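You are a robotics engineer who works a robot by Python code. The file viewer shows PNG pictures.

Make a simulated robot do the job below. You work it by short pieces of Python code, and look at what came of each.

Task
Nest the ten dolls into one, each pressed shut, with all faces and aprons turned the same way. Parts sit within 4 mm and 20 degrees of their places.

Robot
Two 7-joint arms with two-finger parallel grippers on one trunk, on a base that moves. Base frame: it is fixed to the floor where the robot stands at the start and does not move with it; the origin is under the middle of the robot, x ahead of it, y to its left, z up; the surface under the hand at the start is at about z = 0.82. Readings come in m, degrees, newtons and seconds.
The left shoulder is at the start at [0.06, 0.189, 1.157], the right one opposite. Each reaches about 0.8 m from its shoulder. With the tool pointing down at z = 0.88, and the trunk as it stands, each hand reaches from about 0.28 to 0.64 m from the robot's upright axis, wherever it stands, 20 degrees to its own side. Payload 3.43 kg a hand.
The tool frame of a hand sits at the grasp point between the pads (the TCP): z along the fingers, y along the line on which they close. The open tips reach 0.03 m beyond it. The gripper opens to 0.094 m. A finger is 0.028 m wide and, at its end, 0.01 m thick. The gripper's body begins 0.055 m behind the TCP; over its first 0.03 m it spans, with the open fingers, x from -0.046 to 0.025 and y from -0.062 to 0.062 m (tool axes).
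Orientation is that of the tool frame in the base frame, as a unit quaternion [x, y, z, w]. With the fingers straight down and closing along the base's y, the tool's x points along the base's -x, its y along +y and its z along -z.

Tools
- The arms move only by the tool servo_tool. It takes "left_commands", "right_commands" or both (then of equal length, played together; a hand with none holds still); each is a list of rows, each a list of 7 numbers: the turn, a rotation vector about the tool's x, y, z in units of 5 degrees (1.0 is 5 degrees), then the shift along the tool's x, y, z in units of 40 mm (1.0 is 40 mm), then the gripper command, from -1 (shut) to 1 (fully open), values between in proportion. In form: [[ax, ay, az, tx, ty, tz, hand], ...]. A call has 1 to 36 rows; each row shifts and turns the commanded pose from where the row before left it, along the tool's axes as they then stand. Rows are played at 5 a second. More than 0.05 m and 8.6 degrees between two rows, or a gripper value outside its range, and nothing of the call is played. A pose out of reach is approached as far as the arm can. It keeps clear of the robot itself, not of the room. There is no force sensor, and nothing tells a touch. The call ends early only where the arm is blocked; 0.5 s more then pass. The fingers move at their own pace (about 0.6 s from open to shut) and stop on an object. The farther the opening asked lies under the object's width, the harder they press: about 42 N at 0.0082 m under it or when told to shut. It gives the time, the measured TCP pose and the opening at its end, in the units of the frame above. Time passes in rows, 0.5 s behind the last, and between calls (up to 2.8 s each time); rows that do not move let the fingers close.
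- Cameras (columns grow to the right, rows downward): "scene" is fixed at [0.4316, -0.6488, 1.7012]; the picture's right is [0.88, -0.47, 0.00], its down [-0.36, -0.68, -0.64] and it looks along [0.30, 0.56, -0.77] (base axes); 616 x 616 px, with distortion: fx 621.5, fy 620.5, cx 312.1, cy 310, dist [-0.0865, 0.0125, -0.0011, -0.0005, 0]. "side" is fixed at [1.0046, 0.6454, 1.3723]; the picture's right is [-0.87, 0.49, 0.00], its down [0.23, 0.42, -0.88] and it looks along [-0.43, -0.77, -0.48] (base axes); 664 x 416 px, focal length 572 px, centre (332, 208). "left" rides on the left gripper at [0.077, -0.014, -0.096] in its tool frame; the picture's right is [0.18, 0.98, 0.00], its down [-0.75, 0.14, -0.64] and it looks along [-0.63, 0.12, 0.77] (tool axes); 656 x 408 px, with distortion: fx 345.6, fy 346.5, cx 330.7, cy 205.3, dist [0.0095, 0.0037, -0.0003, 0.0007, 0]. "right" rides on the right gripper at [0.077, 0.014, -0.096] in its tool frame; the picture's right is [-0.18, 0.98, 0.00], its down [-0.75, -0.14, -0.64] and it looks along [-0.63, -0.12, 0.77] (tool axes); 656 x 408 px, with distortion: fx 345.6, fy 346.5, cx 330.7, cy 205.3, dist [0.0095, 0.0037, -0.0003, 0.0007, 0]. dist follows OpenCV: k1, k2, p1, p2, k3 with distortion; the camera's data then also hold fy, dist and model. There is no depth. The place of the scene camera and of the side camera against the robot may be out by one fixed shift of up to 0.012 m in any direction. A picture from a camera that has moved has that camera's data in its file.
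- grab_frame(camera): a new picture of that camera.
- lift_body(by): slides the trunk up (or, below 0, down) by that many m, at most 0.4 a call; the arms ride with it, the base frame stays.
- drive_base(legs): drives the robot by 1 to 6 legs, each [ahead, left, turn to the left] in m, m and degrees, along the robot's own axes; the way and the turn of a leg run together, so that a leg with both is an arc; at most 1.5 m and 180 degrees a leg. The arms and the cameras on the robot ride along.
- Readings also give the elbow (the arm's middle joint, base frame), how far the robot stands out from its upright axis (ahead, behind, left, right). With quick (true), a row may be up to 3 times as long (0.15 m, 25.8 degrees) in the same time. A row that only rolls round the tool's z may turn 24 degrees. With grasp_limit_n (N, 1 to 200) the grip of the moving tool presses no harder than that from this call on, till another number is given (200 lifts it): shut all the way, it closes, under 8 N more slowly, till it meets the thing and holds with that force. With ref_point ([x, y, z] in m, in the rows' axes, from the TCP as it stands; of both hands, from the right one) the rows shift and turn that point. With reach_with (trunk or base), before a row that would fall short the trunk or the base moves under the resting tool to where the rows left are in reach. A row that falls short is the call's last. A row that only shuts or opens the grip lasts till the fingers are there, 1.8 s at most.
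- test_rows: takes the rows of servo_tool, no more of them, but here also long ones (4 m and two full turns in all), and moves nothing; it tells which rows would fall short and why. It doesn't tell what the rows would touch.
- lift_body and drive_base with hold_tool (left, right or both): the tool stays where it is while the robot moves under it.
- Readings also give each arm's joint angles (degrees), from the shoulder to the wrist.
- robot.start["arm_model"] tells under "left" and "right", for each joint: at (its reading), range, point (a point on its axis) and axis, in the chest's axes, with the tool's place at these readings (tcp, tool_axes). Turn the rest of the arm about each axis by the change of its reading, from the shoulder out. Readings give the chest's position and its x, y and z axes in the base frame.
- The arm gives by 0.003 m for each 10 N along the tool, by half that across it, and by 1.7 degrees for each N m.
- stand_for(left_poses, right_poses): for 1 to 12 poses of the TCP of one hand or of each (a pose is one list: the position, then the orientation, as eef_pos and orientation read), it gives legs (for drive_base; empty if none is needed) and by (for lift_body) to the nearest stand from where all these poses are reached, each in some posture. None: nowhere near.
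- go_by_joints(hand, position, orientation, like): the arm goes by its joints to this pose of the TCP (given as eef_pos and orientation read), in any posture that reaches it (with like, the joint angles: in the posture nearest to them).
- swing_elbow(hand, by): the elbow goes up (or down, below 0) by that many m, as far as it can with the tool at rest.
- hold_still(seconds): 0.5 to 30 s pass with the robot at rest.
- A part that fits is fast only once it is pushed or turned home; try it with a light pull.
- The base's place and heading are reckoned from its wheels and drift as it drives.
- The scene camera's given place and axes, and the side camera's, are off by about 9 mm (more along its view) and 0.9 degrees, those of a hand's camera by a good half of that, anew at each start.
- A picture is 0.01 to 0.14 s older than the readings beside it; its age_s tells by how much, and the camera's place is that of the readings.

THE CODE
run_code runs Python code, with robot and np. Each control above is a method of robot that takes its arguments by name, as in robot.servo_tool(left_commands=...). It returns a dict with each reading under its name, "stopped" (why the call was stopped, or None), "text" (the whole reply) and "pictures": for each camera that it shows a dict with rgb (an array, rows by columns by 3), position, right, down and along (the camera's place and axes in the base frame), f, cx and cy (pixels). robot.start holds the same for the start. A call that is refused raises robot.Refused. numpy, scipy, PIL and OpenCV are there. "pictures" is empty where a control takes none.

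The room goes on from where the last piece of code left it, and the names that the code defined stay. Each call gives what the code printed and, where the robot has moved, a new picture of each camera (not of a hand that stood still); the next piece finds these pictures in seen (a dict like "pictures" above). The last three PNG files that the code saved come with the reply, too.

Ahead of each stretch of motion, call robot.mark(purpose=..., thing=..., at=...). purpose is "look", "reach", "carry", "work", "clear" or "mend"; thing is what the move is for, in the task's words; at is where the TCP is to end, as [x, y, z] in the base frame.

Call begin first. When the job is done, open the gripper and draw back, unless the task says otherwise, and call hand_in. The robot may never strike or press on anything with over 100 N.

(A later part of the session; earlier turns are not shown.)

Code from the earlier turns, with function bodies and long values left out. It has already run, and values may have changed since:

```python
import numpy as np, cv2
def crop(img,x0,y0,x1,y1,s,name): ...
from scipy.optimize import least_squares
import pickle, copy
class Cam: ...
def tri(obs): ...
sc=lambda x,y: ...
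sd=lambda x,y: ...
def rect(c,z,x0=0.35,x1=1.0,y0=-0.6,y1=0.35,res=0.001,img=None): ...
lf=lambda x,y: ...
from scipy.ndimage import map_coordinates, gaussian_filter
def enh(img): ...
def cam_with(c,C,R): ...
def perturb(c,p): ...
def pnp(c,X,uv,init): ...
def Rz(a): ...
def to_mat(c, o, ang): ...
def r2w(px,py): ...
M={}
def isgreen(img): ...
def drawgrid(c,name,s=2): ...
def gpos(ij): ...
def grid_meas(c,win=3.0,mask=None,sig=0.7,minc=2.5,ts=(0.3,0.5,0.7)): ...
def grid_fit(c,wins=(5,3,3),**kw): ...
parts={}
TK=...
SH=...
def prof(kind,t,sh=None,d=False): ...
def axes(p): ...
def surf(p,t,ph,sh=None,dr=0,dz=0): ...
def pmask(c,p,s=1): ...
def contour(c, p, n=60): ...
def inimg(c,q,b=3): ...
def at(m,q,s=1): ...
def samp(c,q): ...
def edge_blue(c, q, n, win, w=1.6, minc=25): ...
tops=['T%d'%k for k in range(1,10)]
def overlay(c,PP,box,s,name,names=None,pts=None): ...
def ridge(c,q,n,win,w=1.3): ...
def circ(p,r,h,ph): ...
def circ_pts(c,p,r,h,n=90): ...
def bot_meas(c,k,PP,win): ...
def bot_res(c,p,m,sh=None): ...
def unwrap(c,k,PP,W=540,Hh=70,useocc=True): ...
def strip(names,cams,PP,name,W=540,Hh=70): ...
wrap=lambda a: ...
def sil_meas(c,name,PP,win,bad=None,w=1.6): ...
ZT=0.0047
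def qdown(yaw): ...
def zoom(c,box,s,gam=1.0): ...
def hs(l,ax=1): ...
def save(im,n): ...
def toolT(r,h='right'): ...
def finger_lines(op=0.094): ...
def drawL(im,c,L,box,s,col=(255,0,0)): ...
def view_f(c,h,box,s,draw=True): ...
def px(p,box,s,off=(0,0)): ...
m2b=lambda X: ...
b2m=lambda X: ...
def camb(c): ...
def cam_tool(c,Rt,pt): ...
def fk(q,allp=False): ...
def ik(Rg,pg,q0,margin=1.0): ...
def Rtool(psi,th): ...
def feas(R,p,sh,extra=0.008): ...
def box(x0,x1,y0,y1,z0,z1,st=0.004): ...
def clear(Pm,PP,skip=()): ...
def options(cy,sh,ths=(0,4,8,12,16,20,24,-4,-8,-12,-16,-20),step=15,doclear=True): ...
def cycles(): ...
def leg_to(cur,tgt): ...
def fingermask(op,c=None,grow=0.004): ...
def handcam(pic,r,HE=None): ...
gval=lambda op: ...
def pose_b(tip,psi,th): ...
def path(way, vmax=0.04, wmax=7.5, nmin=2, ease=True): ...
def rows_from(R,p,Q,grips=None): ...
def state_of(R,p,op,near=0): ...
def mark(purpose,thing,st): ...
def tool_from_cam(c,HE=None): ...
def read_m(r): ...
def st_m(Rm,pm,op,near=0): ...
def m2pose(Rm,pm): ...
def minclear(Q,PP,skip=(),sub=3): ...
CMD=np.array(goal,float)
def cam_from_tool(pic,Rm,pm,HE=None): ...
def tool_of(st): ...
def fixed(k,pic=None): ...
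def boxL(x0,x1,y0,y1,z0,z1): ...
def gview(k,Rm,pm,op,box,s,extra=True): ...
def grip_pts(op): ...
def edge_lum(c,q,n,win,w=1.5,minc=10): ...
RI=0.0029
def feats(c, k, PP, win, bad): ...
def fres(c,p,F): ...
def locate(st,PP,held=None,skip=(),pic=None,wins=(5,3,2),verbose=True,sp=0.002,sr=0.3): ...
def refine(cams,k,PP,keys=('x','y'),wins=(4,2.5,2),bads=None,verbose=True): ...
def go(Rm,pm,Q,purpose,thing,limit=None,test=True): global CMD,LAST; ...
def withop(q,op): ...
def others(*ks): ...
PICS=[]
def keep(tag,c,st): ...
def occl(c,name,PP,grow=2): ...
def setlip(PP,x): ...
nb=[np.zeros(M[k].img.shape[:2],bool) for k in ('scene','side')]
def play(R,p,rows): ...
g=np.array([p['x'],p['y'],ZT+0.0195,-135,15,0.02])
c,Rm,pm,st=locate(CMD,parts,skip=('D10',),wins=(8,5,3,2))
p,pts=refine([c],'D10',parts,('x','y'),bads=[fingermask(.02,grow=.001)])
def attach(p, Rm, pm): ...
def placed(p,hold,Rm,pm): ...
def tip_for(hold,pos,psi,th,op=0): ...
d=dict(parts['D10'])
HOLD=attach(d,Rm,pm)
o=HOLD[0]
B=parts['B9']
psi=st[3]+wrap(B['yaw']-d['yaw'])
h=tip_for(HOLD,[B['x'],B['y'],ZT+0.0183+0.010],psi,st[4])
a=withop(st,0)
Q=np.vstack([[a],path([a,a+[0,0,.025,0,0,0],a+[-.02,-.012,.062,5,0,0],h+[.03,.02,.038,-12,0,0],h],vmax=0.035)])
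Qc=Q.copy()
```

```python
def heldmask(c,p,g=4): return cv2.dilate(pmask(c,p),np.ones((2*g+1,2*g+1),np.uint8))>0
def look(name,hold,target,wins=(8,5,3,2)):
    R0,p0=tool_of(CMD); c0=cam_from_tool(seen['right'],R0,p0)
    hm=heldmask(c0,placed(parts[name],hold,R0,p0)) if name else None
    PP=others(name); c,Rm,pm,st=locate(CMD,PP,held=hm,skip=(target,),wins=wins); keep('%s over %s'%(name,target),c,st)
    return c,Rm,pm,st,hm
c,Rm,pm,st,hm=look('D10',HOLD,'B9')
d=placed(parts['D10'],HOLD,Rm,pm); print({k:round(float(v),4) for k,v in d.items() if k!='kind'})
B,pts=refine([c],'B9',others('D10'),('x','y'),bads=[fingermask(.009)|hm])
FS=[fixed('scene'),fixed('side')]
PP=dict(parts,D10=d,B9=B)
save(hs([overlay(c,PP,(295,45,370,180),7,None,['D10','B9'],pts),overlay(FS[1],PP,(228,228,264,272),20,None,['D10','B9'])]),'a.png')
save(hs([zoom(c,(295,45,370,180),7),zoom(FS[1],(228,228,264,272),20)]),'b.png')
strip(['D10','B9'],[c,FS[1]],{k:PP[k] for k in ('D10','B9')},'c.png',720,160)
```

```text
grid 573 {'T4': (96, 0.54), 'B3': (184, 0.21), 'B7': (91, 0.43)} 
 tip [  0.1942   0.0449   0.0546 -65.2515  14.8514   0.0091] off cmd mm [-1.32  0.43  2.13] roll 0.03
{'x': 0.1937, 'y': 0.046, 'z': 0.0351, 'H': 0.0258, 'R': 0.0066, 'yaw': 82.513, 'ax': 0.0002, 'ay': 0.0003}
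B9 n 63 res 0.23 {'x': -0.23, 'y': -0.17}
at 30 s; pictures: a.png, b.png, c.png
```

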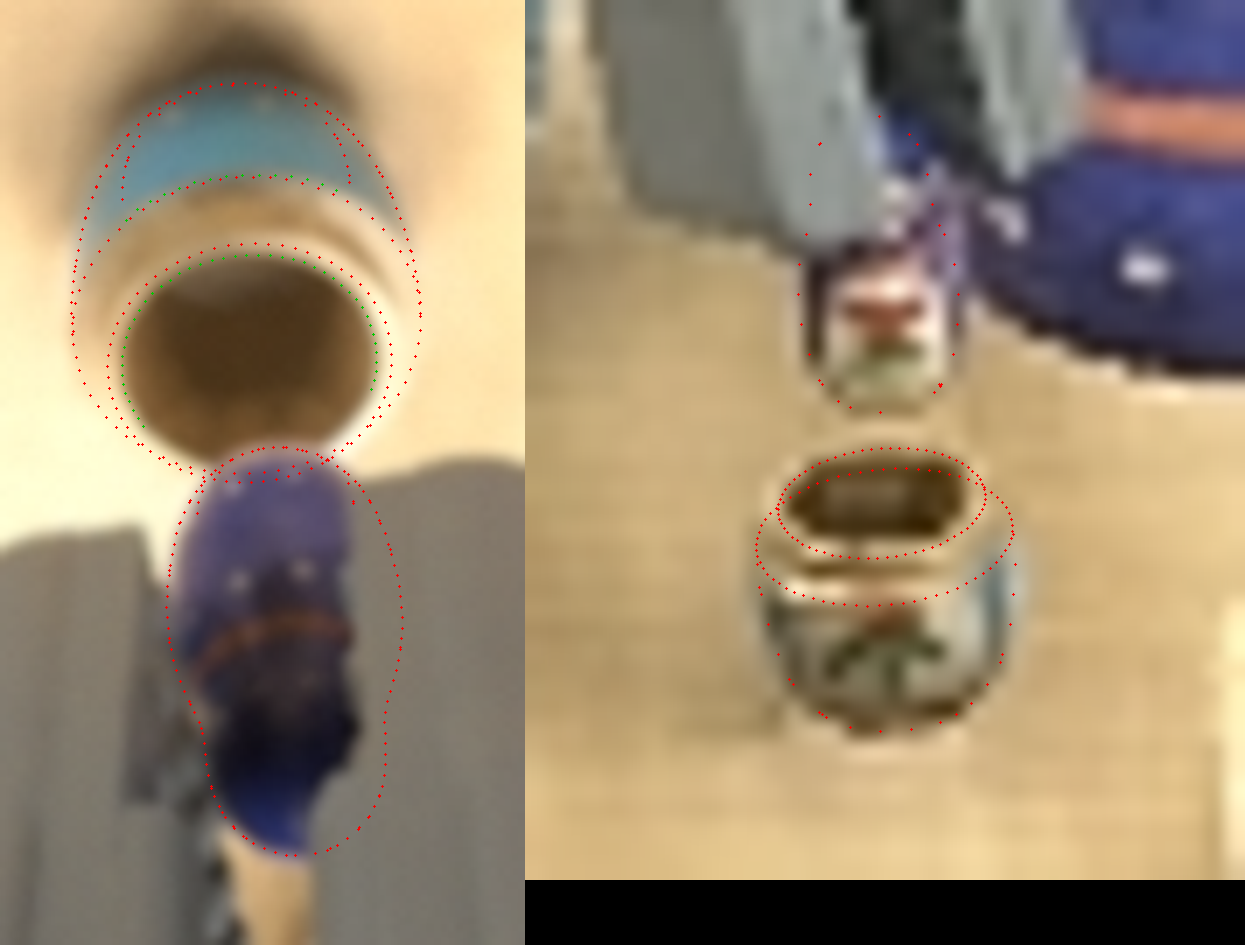

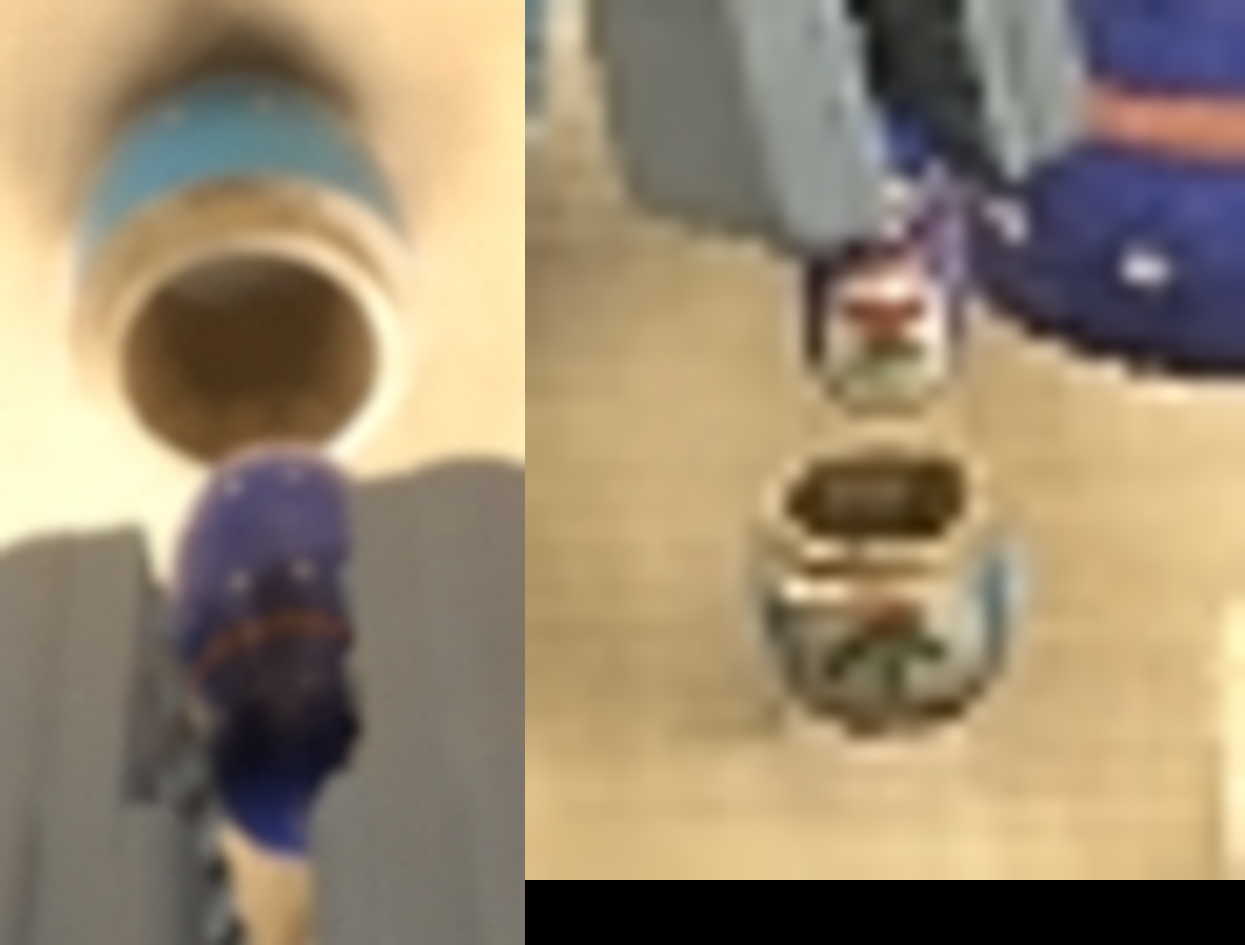

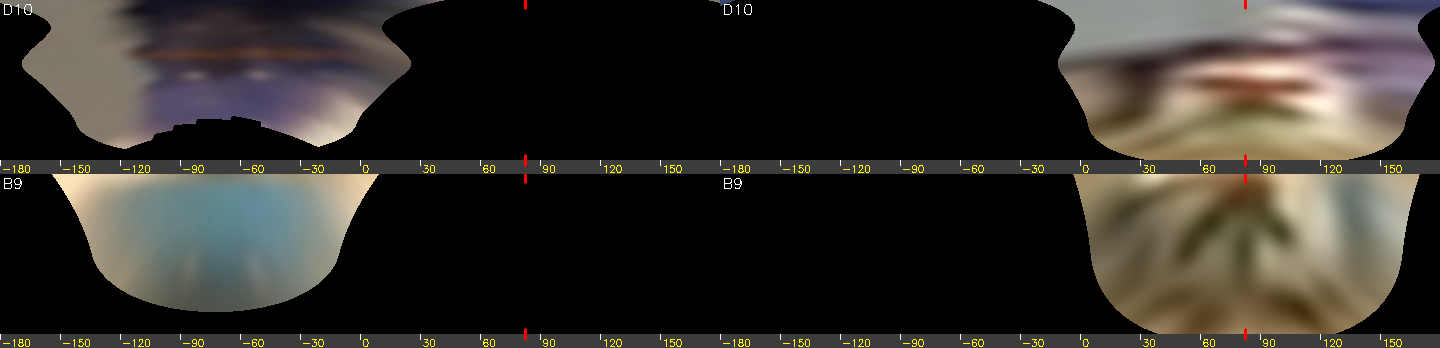

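```python
parts['B9']=B
def floorfit(cams,k,r0,h0):
    p=parts[k]; x=np.array([r0,h0])
    for win in (4,2.5,2):
        D=[]
        for cc in cams:
            ph,q,n,rel=circ_pts(cc,p,x[0],x[1],120); m=np.zeros(cc.img.shape[:2],np.uint8)
            cv2.fillConvexPoly(m,cc.proj(circ(p,p['R']-RI,p['H']+p['hl'],np.linspace(0,2*np.pi,60))).round().astype(np.int32),1); m=cv2.erode(m,np.ones((7,7),np.uint8))
            off,ok=edge_lum(cc,q,-n,win,w=1.2,minc=4); ok&=at(m,q)>0; D.append((cc,ph[ok],(q-n*off[:,None])[ok],n[ok]))
        r=least_squares(lambda x:np.concatenate([np.sum((cc.proj(circ(p,x[0],x[1],ph))-q)*n,1) for cc,ph,q,n in D]),x,loss='soft_l1',f_scale=.2,x_scale=1e-3); x=r.x
    print(k,len(r.fun),np.median(np.abs(r.fun)).round(2),'r',x[0],'base r',p['R']*.693,'h',x[1])
for k in ('B2','B3','B4','B5'): floorfit([M['scene']],k,parts[k]['R']*.693-.002,.004)
floorfit([M['side']],'B1',parts['B1']['R']*.693-.002,.004)
floorfit([PICS[3][1]],'B6',parts['B6']['R']*.693-.002,.004); print([p[0] for p in PICS])
```

```text
B2 57 0.09 r 0.02721355366942753 base r 0.027813658732486087 h 0.004794561090111228
B3 29 0.09 r 0.02663627539621671 base r 0.024922806543696444 h 0.0010722733225739893
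B4 28 0.05 r 0.02155595118195347 base r 0.02208079421379673 h 0.003932395102242848
B5 38 0.05 r 0.01795215266864793 base r 0.019112017466943198 h 0.005013036113787969
B1 63 0.36 r 0.006889357670899058 base r 0.030731616352569217 h 0.02770687403832766
B6 52 0.56 r 0.0140290917340493 base r 0.016262265175478016 h 0.006124156464369352
['B9 grasp', 'B9 place', 'D10 hover', 'D10 pre', 'D10 over B9']
at 30 s; pictures: none, as the robot has not moved
```

```python
FLOOR=0.004
def level(hold,yaw,near):
    # tool psi, tilt that make the held part upright with this yaw
    Rm=Rz(yaw)@hold[1].T; s=st_m(Rm,np.zeros(3),0,near); return s[3],s[4],np.degrees(np.arcsin(Rm[2,1]))
psi,th,roll=level(HOLD,B['yaw'],st[3]); print(psi,th,roll)
g=tip_for(HOLD,[B['x'],B['y'],ZT+FLOOR+0.0003],psi,th); a=withop(st,0)
Q=np.array([g+[0,0,.020,0,0,0],g+[0,0,.013,0,0,0],g+[0,0,.007,0,0,0],g+[0,0,.003,0,0,0],g+[0,0,.001,0,0,0],g])
r=go(Rm,pm,Q,'carry','smallest doll')
```

```text
-65.26163786155979 14.831460310134485 0.01669631584602061
t 31.7 rows 6 stopped None open 0.0091 read-cmd mm [0.9 4.2 1.9] [ 0.33 -0.12] q [84.4, 43.2, 23.2, 88.0, 26.1, 33.2, -132.0] chest z 1.1577
at 32 s; pictures: scene, right, side
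```

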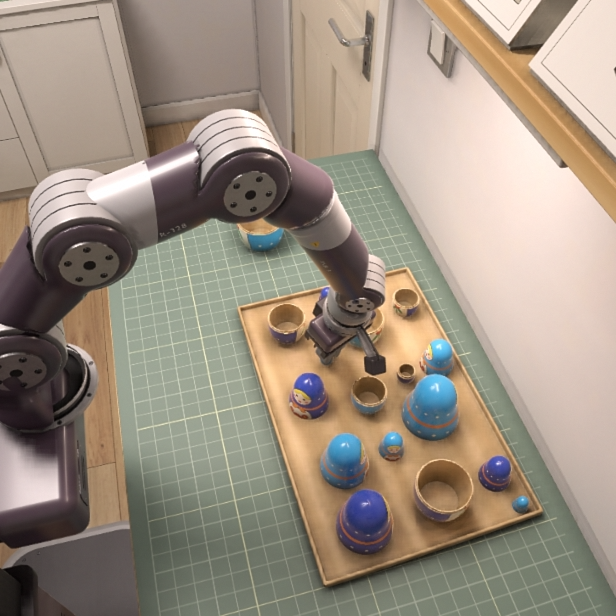

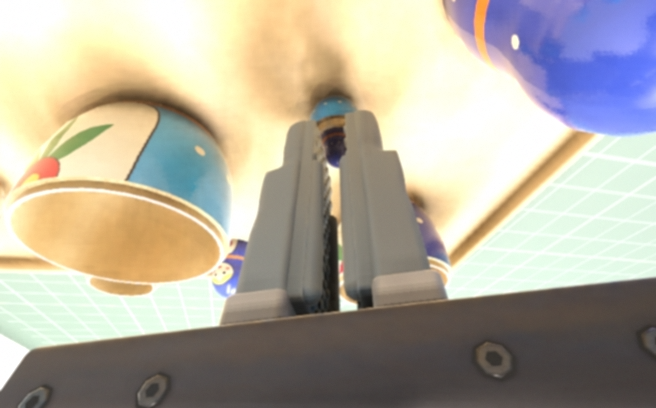

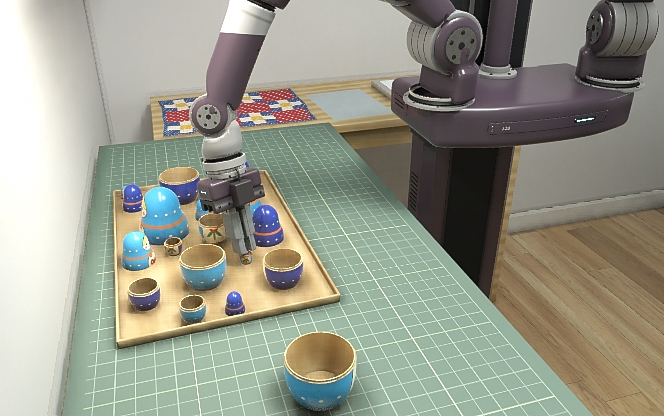

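```python
c,Rm,pm,st,hm=look('D10',HOLD,'B9')
d=placed(parts['D10'],HOLD,Rm,pm); print({k:round(float(v),4) for k,v in d.items() if k!='kind'},B['x'],B['y'])
FS=[fixed('scene'),fixed('side')]; PP=dict(parts,D10=d)
save(hs([overlay(c,PP,(295,85,370,180),8,None,['D10','B9']),overlay(FS[1],PP,(228,234,264,272),20,None,['D10','B9'])]),'a.png')
```

```text
grid 311 {'T4': (94, 0.53), 'B3': (159, 0.25), 'B7': (52, 0.19)} 
 tip [  0.1956   0.0446   0.0276 -65.3422  14.8713   0.0091] off cmd mm [ 0.34  0.33 -0.82] roll 0.08
{'x': 0.1952, 'y': 0.0458, 'z': 0.0082, 'H': 0.0258, 'R': 0.0066, 'yaw': 82.435, 'ax': 0.0002, 'ay': 0.0012} 0.1948412094368597 0.045435549257112025
at 32 s; pictures: a.png
```

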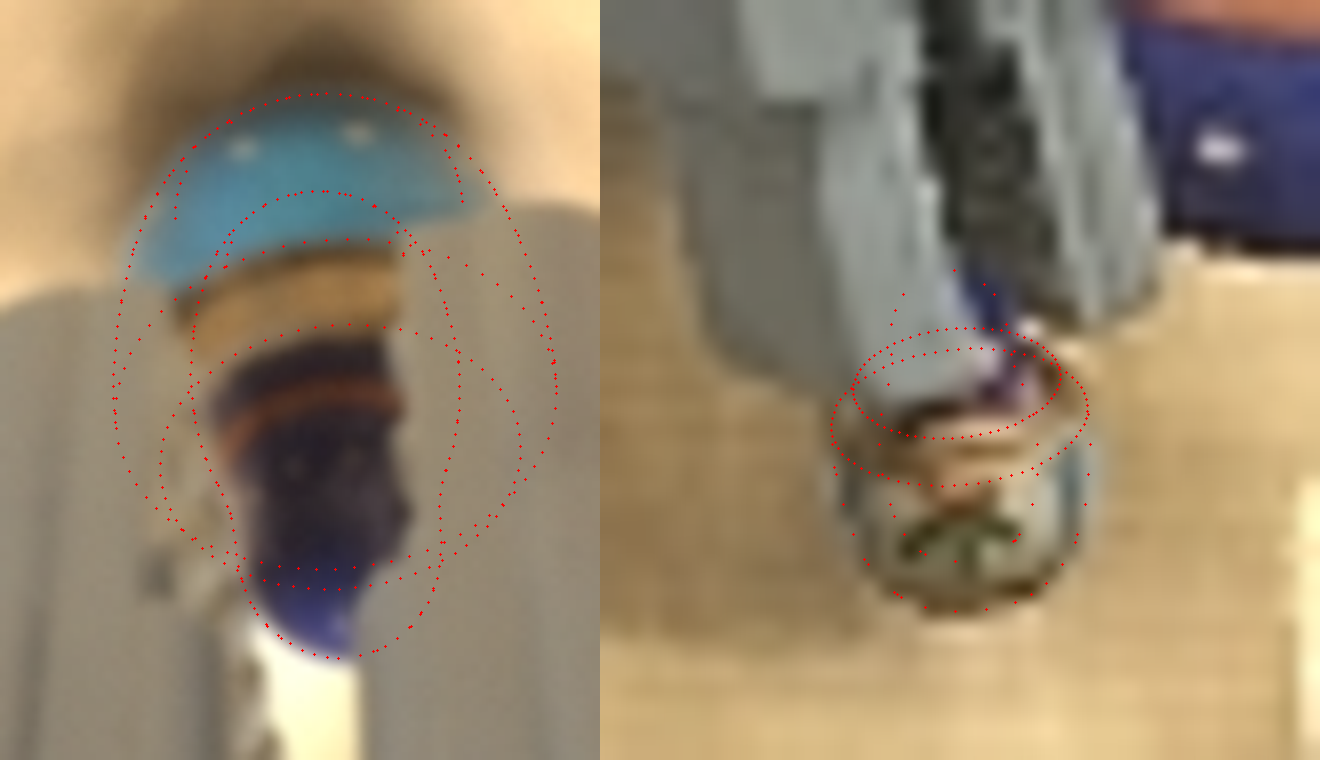

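```python
parts['D10'].update(x=d['x'],y=d['y'],z=0.008,yaw=d['yaw'])
p=parts['T9']; a=withop(st,0.019)+[0,0,.0008,0,0,0]; h=np.array([p['x'],p['y'],0.05,-226,17,0.027])
Q=np.vstack([[a,a],path([a,a+[0,0,.03,0,0,0],[0.215,0.01,0.105,-88,15,.02],[0.29,-0.13,0.135,-160,15,0.024],[0.375,-0.255,0.092,-213,17,0.027],h],vmax=0.035)])
print(minclear(Q[2:],parts,('B9','D10')),len(Q))
r=go(Rm,pm,Q,'reach','smallest doll top')
```

```text
(np.float64(0.017977694203166382), 'T6') 27
t 38.2 rows 27 stopped None open 0.0259 read-cmd mm [2.8 4.6 0.1] [0.02 0.02] q [107.9, 75.5, -0.1, 45.5, -10.9, 44.1, 35.0] chest z 1.157
at 38 s; pictures: scene, right, side
```

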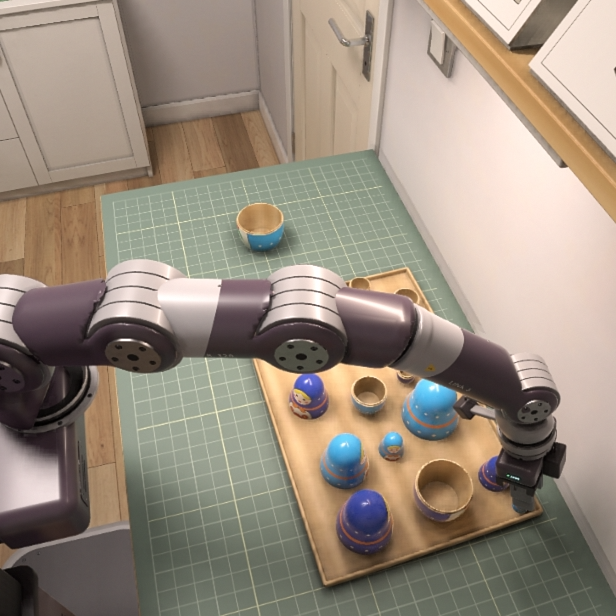

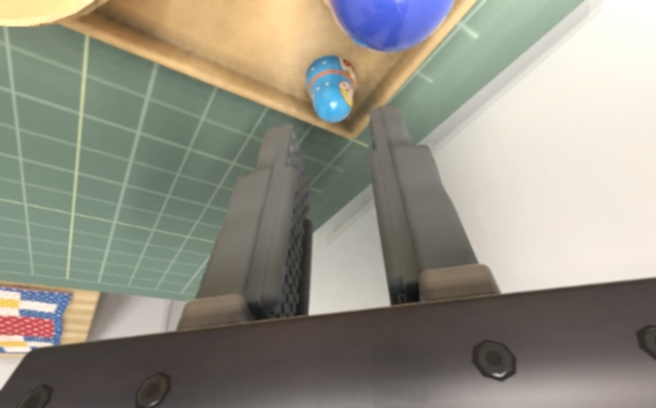

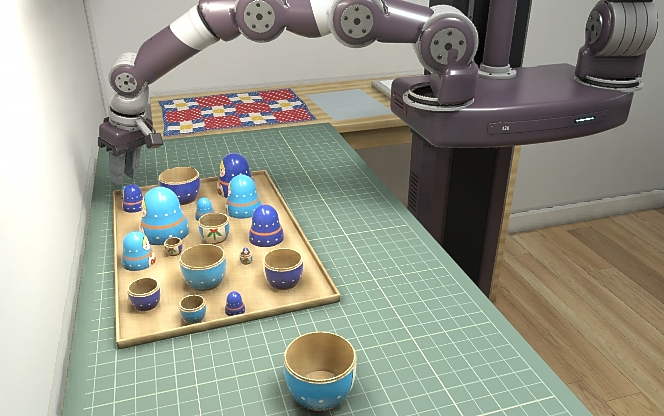

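```python
parts['T9']['yaw']=45
c,Rm,pm,st,_=look(None,None,'T9')
p,pts=refine([c],'T9',parts,('x','y'),bads=[fingermask(.026,grow=.001)])
PP=dict(parts,T9=p); FS=[fixed('scene'),fixed('side')]
save(hs([overlay(c,PP,(295,45,370,135),10,None,['T9'],pts),overlay(FS[1],PP,(228,234,264,272),20,None,['D10','B9'])]),'a.png')
save(hs([zoom(c,(295,45,370,135),10),zoom(FS[1],(228,234,264,272),20)]),'c.png')
strip(['T9'],[c],PP,'b.png',1440,240)
```

```text
grid 278 {'T6': (57, 0.51)} 
 tip [   0.3941   -0.2743    0.0481 -226.1388   17.1043    0.0259] off cmd mm [ 0.   -0.22 -1.9 ] roll 0.54
T9 n 80 res 0.16 {'x': 0.1, 'y': -0.55}
at 38 s; pictures: a.png, c.png, b.png
```

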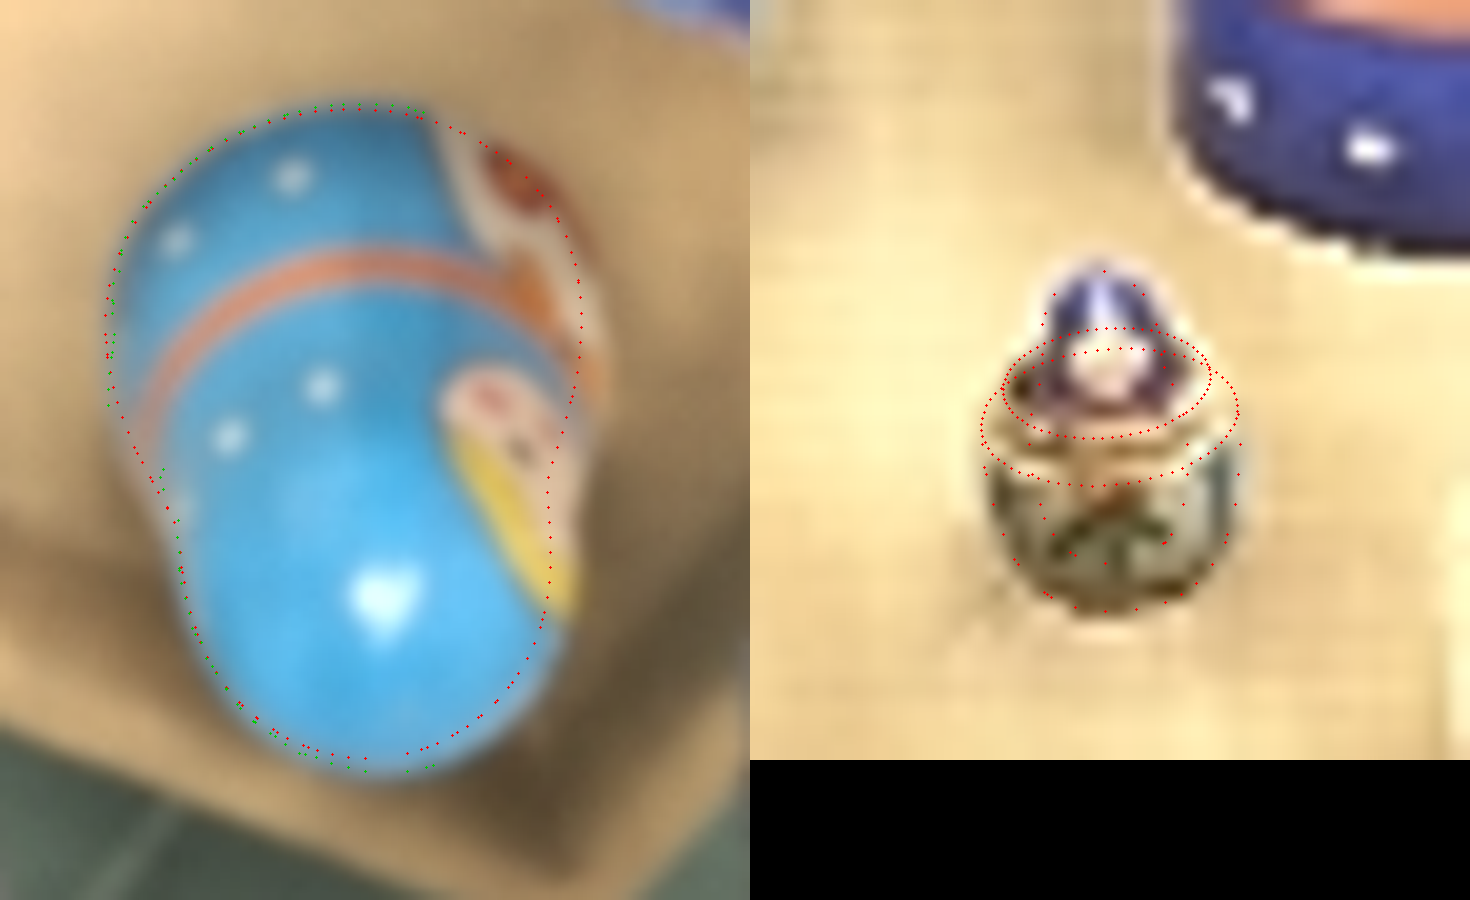

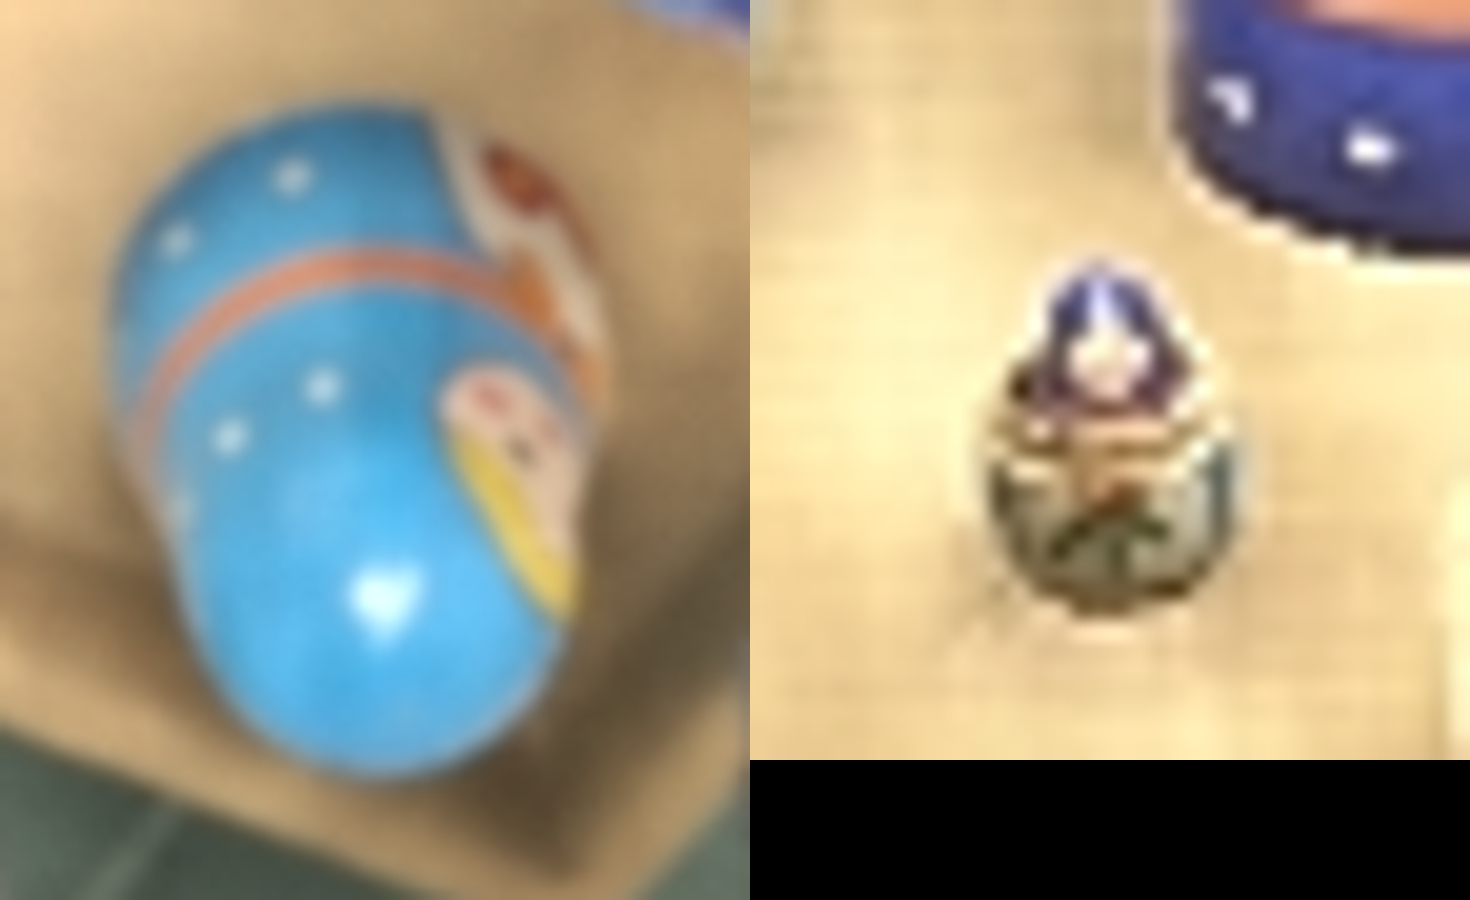

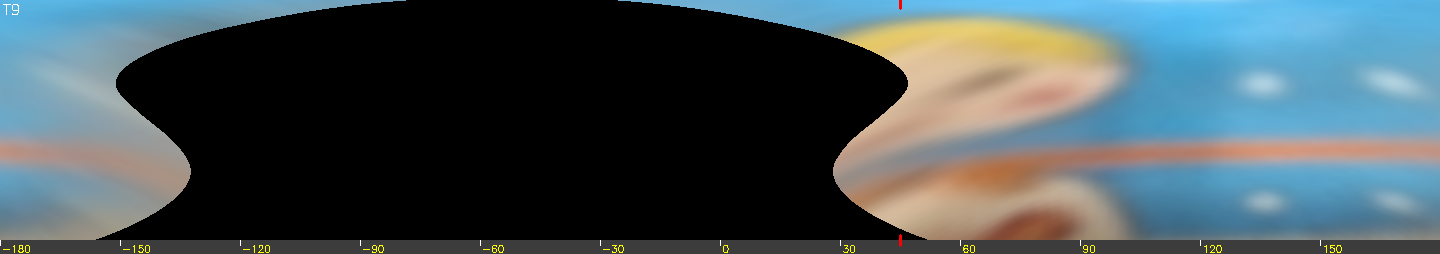

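```python
def edge_any(c,q,n,win,w=1.3,minc=14):
    s=np.arange(-win-w,win+w+.01,0.1); tg=np.stack([-n[:,1],n[:,0]],1)
    I=sum(samp(c,(q+a*tg)[:,None]+n[:,None]*s[None,:,None]) for a in(-.7,0,.7))/3
    k=int(round(w/0.1)); D=I[:,2*k:]-I[:,:-2*k]; Y=D@np.array([.3,.59,.11]); g=np.sqrt(3*Y*Y+0.6*np.sum((D-Y[...,None])**2,2)); sg=s[k:-k]
    j=(g*np.exp(-.5*(sg/(win*1.2))**2)).argmax(1); ar=np.arange(len(q)); pk=g[ar,j]
    ww=np.clip(g-0.75*pk[:,None],0,None)*(np.abs(sg[None]-sg[j][:,None])<2.0); off=(ww*sg).sum(1)/np.maximum(ww.sum(1),1e-9)
    return off,(pk>minc)&(j>1)&(j<g.shape[1]-2)
TP=dict(t1=0.16,t2=0.585,tb=0.345,a0=70.7)
def dot_az(): return np.radians(np.linspace(TP['a0'],360-TP['a0'],8))
def facing(c,p,t,ph):
    r,dr=prof(p['kind'],t,d=True); N=np.stack([np.cos(ph),np.sin(ph),-dr*p['R']/p['H']],-1); N/=np.linalg.norm(N,axis=-1,keepdims=True); N=N@axes(p).T
    v=c.C-surf(p,t,ph); return np.sum(N*v,-1)/np.linalg.norm(v,axis=-1)
def find_dots(c,p,rows,oc,win):
    out=[]; R_=c.img[...,0].astype(np.float32)
    for key in rows:
        for i in range(8):
            t=np.array([TP[key]]); ph=dot_az()[[i]]+np.radians(p['yaw']); X=surf(p,t,ph); z=(X[0]-c.C)@c.R[2]
            if z<0.03 or facing(c,p,t,ph)[0]<0.3: continue
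            q=c.proj(X); rad=max(0.055*p['R']*c.fx/z,1.0); W=int(np.ceil(2.2*rad+win+2))
            if not inimg(c,q,W+1)[0]: continue
            x0,y0=q[0].round().astype(int)-W; sub=R_[y0:y0+2*W+1,x0:x0+2*W+1]
            if oc[y0+W-int(rad+2):y0+W+int(rad+3),x0+W-int(rad+2):x0+W+int(rad+3)].any(): continue
            dg=gaussian_filter(sub,rad*.6)-gaussian_filter(sub,rad*1.4+.5); yy,xx=np.mgrid[:2*W+1,:2*W+1]
            d=np.hypot(xx+x0-q[0,0],yy+y0-q[0,1]); j=np.unravel_index(np.where(d<win+rad*.5,dg,-99).argmax(),dg.shape); pk=dg[j]
            if pk<3 or pk<dg[max(j[0]-1,0):j[0]+2,max(j[1]-1,0):j[1]+2].max(): continue
            ww=np.clip(dg-.5*pk,0,None)*(np.hypot(xx-j[1],yy-j[0])<rad*1.3+1.2)
            out.append((key,i,np.array([(ww*xx).sum(),(ww*yy).sum()])/ww.sum()+[x0,y0]))
    return out
_feats0=feats
def feats(c,k,PP,win,bad):
    p=PP[k]
    d=(np.array([p['x'],p['y'],p['z']+p['H']/2])-c.C); z=d@c.R[2]
    if z<0.05 or np.linalg.norm(c.R[:2]@d)>1.3*z+p['R']: return []
    oc=occl(c,k,PP)|bad; hand=c.fx<400
    if p['kind']!='T':
        out=_feats0(c,k,PP,win,bad)
        if p['kind']=='B' and hand and p.get('usedots'):
            for key,i,q in find_dots(c,p,('tB',),oc,win+1):
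                out.append((lambda p,i=i:surf(p,np.full(2,TP['tB']),dot_az()[[i,i]]+np.radians(p['yaw'])),np.array([q,q]),np.eye(2),0.5))
        return out
    out=[]
    T,PH,q,n=contour(c,p); own=pmask(c,p,3); ok=inimg(c,q,6)&(at(own,q+n*1.0,3)==0)&~at(oc,q)&~at(oc,q+n*2); T,PH,q,n=T[ok],PH[ok],q[ok],n[ok]
    if len(T):
        off,ok=edge_any(c,q,n,win); out.append((lambda p,T=T[ok],PH=PH[ok]:surf(p,T,PH),(q+n*off[:,None])[ok],n[ok],0.4))
    ph=np.radians(p['yaw']+np.linspace(50,310,int(np.clip(p['R']*c.fx/z*2,20,120)))); t=np.full(len(ph),TP['tb']); q=c.proj(surf(p,t,ph)); tg=c.proj(surf(p,t,ph+1e-3))-q; n=np.stack([-tg[:,1],tg[:,0]],1); n/=np.linalg.norm(n,axis=1)[:,None]
    ok=(facing(c,p,t,ph)>0.3)&inimg(c,q,8)&~at(oc,q); ph,q,n=ph[ok],q[ok],n[ok]
    if len(ph):
        hw=max(0.028*p['H']*c.fx/z,1.)+1.5; s=np.linspace(-win-hw,win+hw,81); I=samp(c,q[:,None]+n[:,None]*s[None,:,None]); g=I[...,0]-I[...,2]; base=np.minimum(g[:,:6].mean(1),g[:,-6:].mean(1)); g=g-base[:,None]; pk=g.max(1)
        ww=np.clip(g-.5*pk[:,None],0,None); off=(ww*s).sum(1)/np.maximum(ww.sum(1),1e-9); ok=(pk>25)&(ww[:,0]==0)&(ww[:,-1]==0)
        out.append((lambda p,ph=ph[ok]:surf(p,np.full(len(ph),TP['tb']),ph),(q+n*off[:,None])[ok],n[ok],0.6))
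    for key,i,q in find_dots(c,p,('t1','t2'),oc,win+1):
        out.append((lambda p,key=key,i=i:surf(p,np.full(2,TP[key]),dot_az()[[i,i]]+np.radians(p['yaw'])),np.array([q,q]),np.eye(2),1.5))
    return [o for o in out if len(o[1])]
parts['T9'].update(x=0.3946,y=-0.2743,yaw=66); parts['T6']['yaw']=-15.5; parts['B2']['yaw']=-53
for k in tops: parts[k]['R']+=0.0004; parts[k]['H']+=0.0003
views=[(M['scene'],nb[0],tops),(M['side'],nb[1],tops[:8]),(M['right'],fingermask(.094),['T2','T3','T4']),(c,fingermask(.026,grow=.001),['T9','T6']),(PICS[1][1],fingermask(.02),['T4']),(PICS[4][1],fingermask(.009),['T4','T8']),(PICS[5][1],fingermask(.009),['T4'])]
TK0=TK['T'].copy(); P_=dict(parts); P_['B9']=PICS[0][3]['B9']; P_.pop('D10')
for win in (3,2,1.5):
    D=[(cc,k,feats(cc,k,P_ if cc.fx>400 else {kk:v for kk,v in P_.items() if kk!='B9'},win*(1 if cc.fx>400 else 1.7),b)) for cc,b,ks in views for k in ks]; D=[d for d in D if d[2]]
    base=copy.deepcopy(P_); sh0=SH['T'].copy(); tp0=dict(TP)
    def unp(x):
        SH['T']=sh0+np.r_[0,x[31:38],0]*20
        for a,v in zip(('t1','t2','tb'),x[38:41]): TP[a]=tp0[a]+v*20
        TP['a0']=tp0['a0']+x[41]*2000
        return {k:dict(base[k],x=base[k]['x']+x[3*i],y=base[k]['y']+x[3*i+1],yaw=base[k]['yaw']+x[3*i+2]*2000,H=base[k]['H']+x[27]+x[28]*i/8,R=base[k]['R']+x[29]+x[30]*i/8) for i,k in enumerate(tops)}
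    def f(x):
        PP=unp(x); return np.concatenate([fres(cc,PP[k],F) for cc,k,F in D]+[x*100])
    r=least_squares(f,np.zeros(42),loss='soft_l1',f_scale=.15,x_scale=1e-3,max_nfev=8); P_.update(unp(r.x))
    print(len(r.fun),np.median(np.abs(r.fun)).round(3),SH['T'].round(3),{a:round(float(v),3) for a,v in TP.items()})
for k in tops: print(k,{a:round(float(P_[k][a]*1e3),1) for a in 'xyHR'},round(P_[k]['yaw'],1),'was',round(parts[k]['x']*1e3,1),round(parts[k]['y']*1e3,1))
pts=np.vstack([a[1] for cc,k,F in D if cc is c for a in F])
overlay(c,P_,(295,0,470,135),7,'a.png',['T9','T6'],pts)
```

```text
2980 0.149 [1.    0.939 0.871 0.775 0.757 0.725 0.644 0.432 0.   ] {'t1': 0.148, 't2': 0.582, 'tb': 0.339, 'a0': 73.915}
2941 0.134 [1.    0.943 0.867 0.824 0.761 0.722 0.642 0.434 0.   ] {'t1': 0.147, 't2': 0.581, 'tb': 0.348, 'a0': 74.225}
2985 0.125 [1.    0.947 0.873 0.811 0.765 0.721 0.642 0.433 0.   ] {'t1': 0.15, 't2': 0.584, 'tb': 0.347, 'a0': 74.311}
T1 {'x': 323.9, 'y': -98.3, 'H': 92.9, 'R': 44.4} -2.0 was 323.5 -98.0
T2 {'x': 168.4, 'y': -240.4, 'H': 84.3, 'R': 40.3} -0.9 was 168.4 -239.9
T3 {'x': 168.1, 'y': -145.4, 'H': 75.7, 'R': 36.1} -16.3 was 167.9 -145.2
T4 {'x': 146.4, 'y': -23.5, 'H': 67.2, 'R': 32.1} -139.7 was 145.9 -24.0
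T5 {'x': 371.7, 'y': -10.0, 'H': 58.6, 'R': 27.8} 167.0 was 371.5 -9.5
T6 {'x': 377.8, 'y': -222.0, 'H': 50.1, 'R': 23.8} -15.7 was 377.8 -222.3
T7 {'x': 245.2, 'y': -138.0, 'H': 41.5, 'R': 19.4} -145.8 was 245.4 -137.7
T8 {'x': 233.5, 'y': 172.2, 'H': 32.9, 'R': 15.4} -53.2 was 233.5 172.6
T9 {'x': 394.8, 'y': -274.8, 'H': 24.4, 'R': 11.3} 63.3 was 394.6 -274.3
at 38 s; pictures: a.png
```

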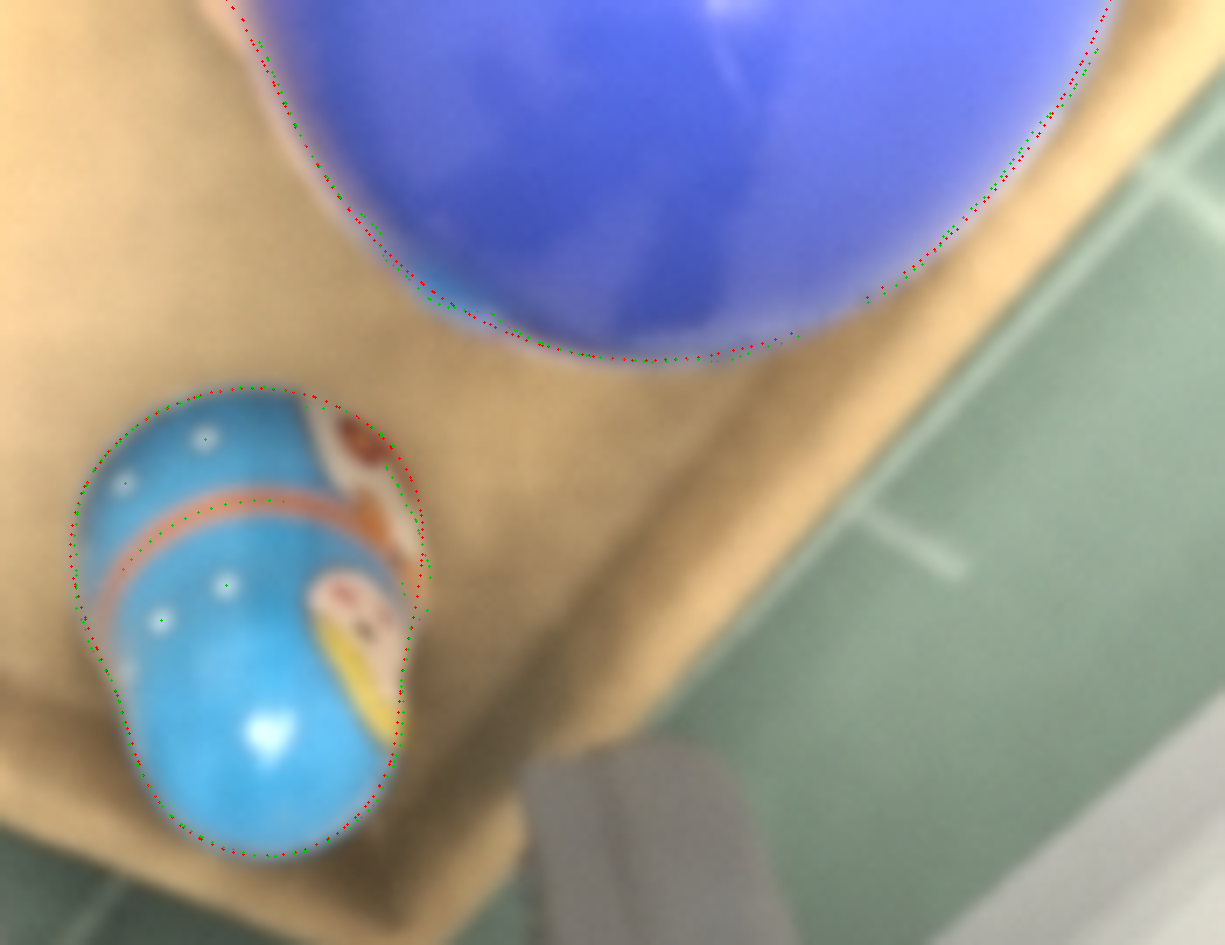

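```python
for k in tops: parts[k]=dict(P_[k])
parts['T7']['yaw']=-105
for k,y in dict(B1=-179,B2=-54,B3=-55,B4=-27.5,B6=-151,B7=-70).items(): parts[k]['yaw']=y
TG=0.55
def descend(name,psi,th,op,thing,zg=None,vmax=0.014):
    p=parts[name]; g=np.array([p['x'],p['y'],p['z']+(TG*p['H'] if zg is None else zg),psi,th,op])
    dz=st[2]-g[2]; Q=path([st,g+[0,0,dz*.45,0,0,0],g],vmax=vmax,nmin=4); print('clear',minclear(Q,parts,(name,)))
    return go(Rm,pm,Q,'reach',thing)
r=descend('T9',-226,17,0.027,'smallest doll top')
```

```text
clear (np.float64(0.010094251669090885), 'T6')
t 39.6 rows 5 stopped None open 0.0259 read-cmd mm [2.9 3.6 1.3] [ 0.28 -0.26] q [107.8, 81.2, -0.9, 40.8, -11.5, 44.7, 35.3] chest z 1.157
at 40 s; pictures: scene, right, side
```

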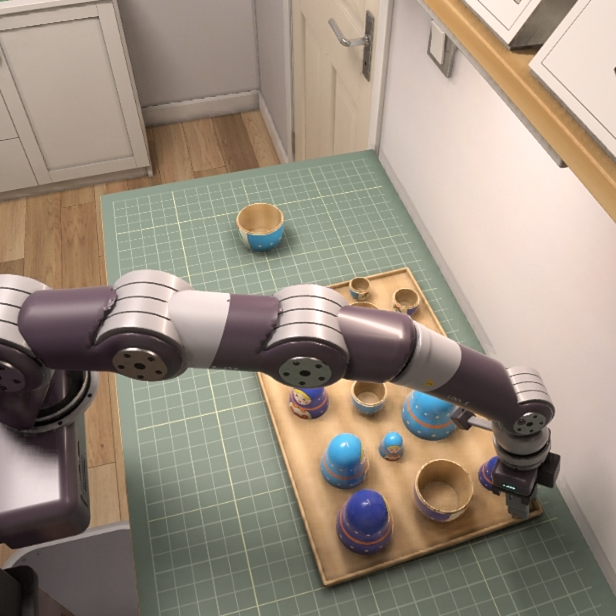

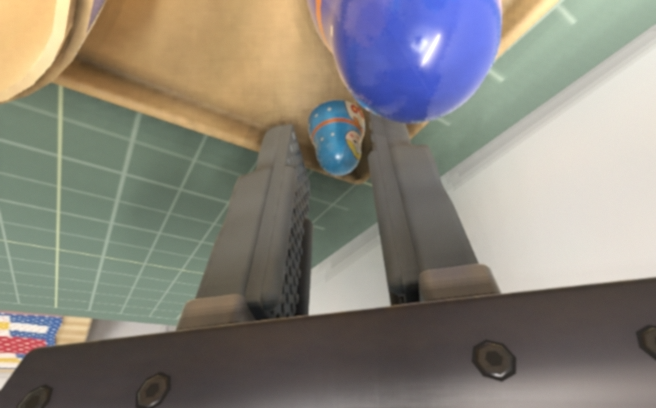

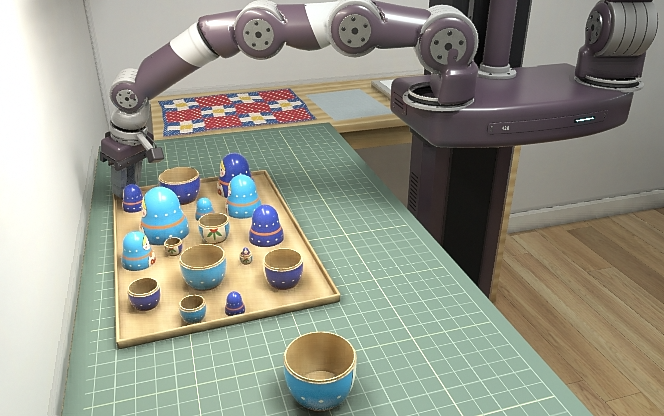

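```python
def bbox(c,PP,names,m=12):
    q=np.vstack([contour(c,PP[k])[2] for k in names]); H,W=c.img.shape[:2]
    return (int(max(q[:,0].min()-m,0)),int(max(q[:,1].min()-m,0)),int(min(q[:,0].max()+m,W)),int(min(q[:,1].max()+m,H)))
def show(c,PP,names,pts=None,size=700,m=12,draw=True):
    b=bbox(c,PP,names,m); s=int(np.clip(size//max(b[2]-b[0],b[3]-b[1]),2,20))
    return overlay(c,PP,b,s,None,names,pts) if draw else zoom(c,b,s)
def pregrasp(name):
    global c,Rm,pm,st,HOLD
    c,Rm,pm,st,_=look(None,None,name)
    p,pts=refine([c],name,parts,('x','y'),bads=[fingermask(CMD[5],grow=.001)]); parts[name]=p
    HOLD=attach(p,Rm,pm); v=Rm.T@(np.array([p['x'],p['y'],st[2]])-pm); print('axis in tool mm',(v*1e3).round(2),'tips at t',round((st[2]-p['z'])/p['H'],3))
    save(show(c,parts,[name],pts,m=25),'a.png')
pregrasp('T9')
```

```text
grid 233 {'T6': (180, 0.25)} 
 tip [   0.3946   -0.2754    0.0186 -225.9131   16.822     0.0259] off cmd mm [-0.23 -0.6   0.47] roll -0.18
T9 n 182 res 0.22 {'x': 0.09, 'y': -0.13}
axis in tool mm [ 0.11  0.56 29.96] tips at t 0.569
at 40 s; pictures: a.png
```

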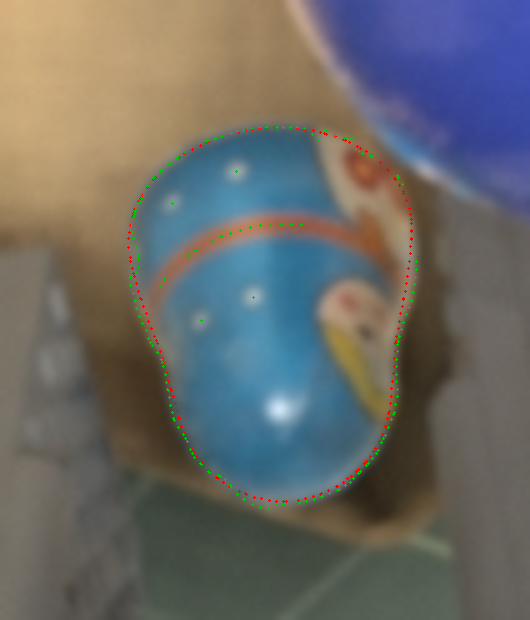

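```python
def held_clear(Q,name,hold,PP,skip=(),extra=None,sub=3):
    Q=np.array(Q); QQ=np.stack([np.interp(np.linspace(0,len(Q)-1,(len(Q)-1)*sub+1),np.arange(len(Q)),Q[:,i]) for i in range(6)],1)
    p=dict(parts[name],x=0,y=0,z=0,ax=0,ay=0); t,ph=np.meshgrid(np.linspace(0,.9,8),np.linspace(0,2*np.pi,30)); P=surf(p,t.ravel(),ph.ravel())
    if extra: b=dict(parts[extra],x=0,y=0,ax=0,ay=0); b['z']=-b['H']; P=np.vstack([P,surf(b,t.ravel(),ph.ravel())])
    P=P@hold[1].T+hold[0]; out=[]
    for q in QQ: R,pp=tool_of(q); out.append(clear(P@R.T+pp,PP,tuple(skip)+(name,extra)))
    return min(out)
def report(Q,name,op,skip=(),extra=None):
    Qc=np.array(Q); Qc[:,5]=op; print('rows',len(Q),'hand',minclear(Qc,parts,(name,extra)+tuple(skip)),'held',held_clear(Qc,name,HOLD,parts,skip,extra))
HOLD=(HOLD[0]*[1,0,1],HOLD[1])
B=parts['B9']; psi,th,roll=level(HOLD,B['yaw'],st[3]); print(psi,th,roll)
h=tip_for(HOLD,[B['x'],B['y'],0.042],psi,th); a=withop(st,0)
Q=np.vstack([[a],path([a,a+[0,0,.03,0,0,0],[0.372,-0.245,0.10,-224,17,0],[0.29,-0.115,0.135,-216,17,0],h+[.018,-.03,.04,-1,0,0],h],vmax=0.04)])
report(Q,'T9',.017)
r=go(Rm,pm,Q,'carry','smallest doll top',limit=22)
```

```text
-206.67205485651004 16.822005804038824 -0.17525241643601966
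rows 15 hand (np.float64(0.01053535138754355), 'T6') held (np.float64(0.012387050098546156), 'D10')
t 43.6 rows 15 stopped None open 0.0153 read-cmd mm [1.1 4.2 0.2] [0.23 0.25] q [68.7, 25.5, 38.3, 95.9, -56.0, 15.5, 101.8] chest z 1.1594
at 44 s; pictures: scene, right, side
```

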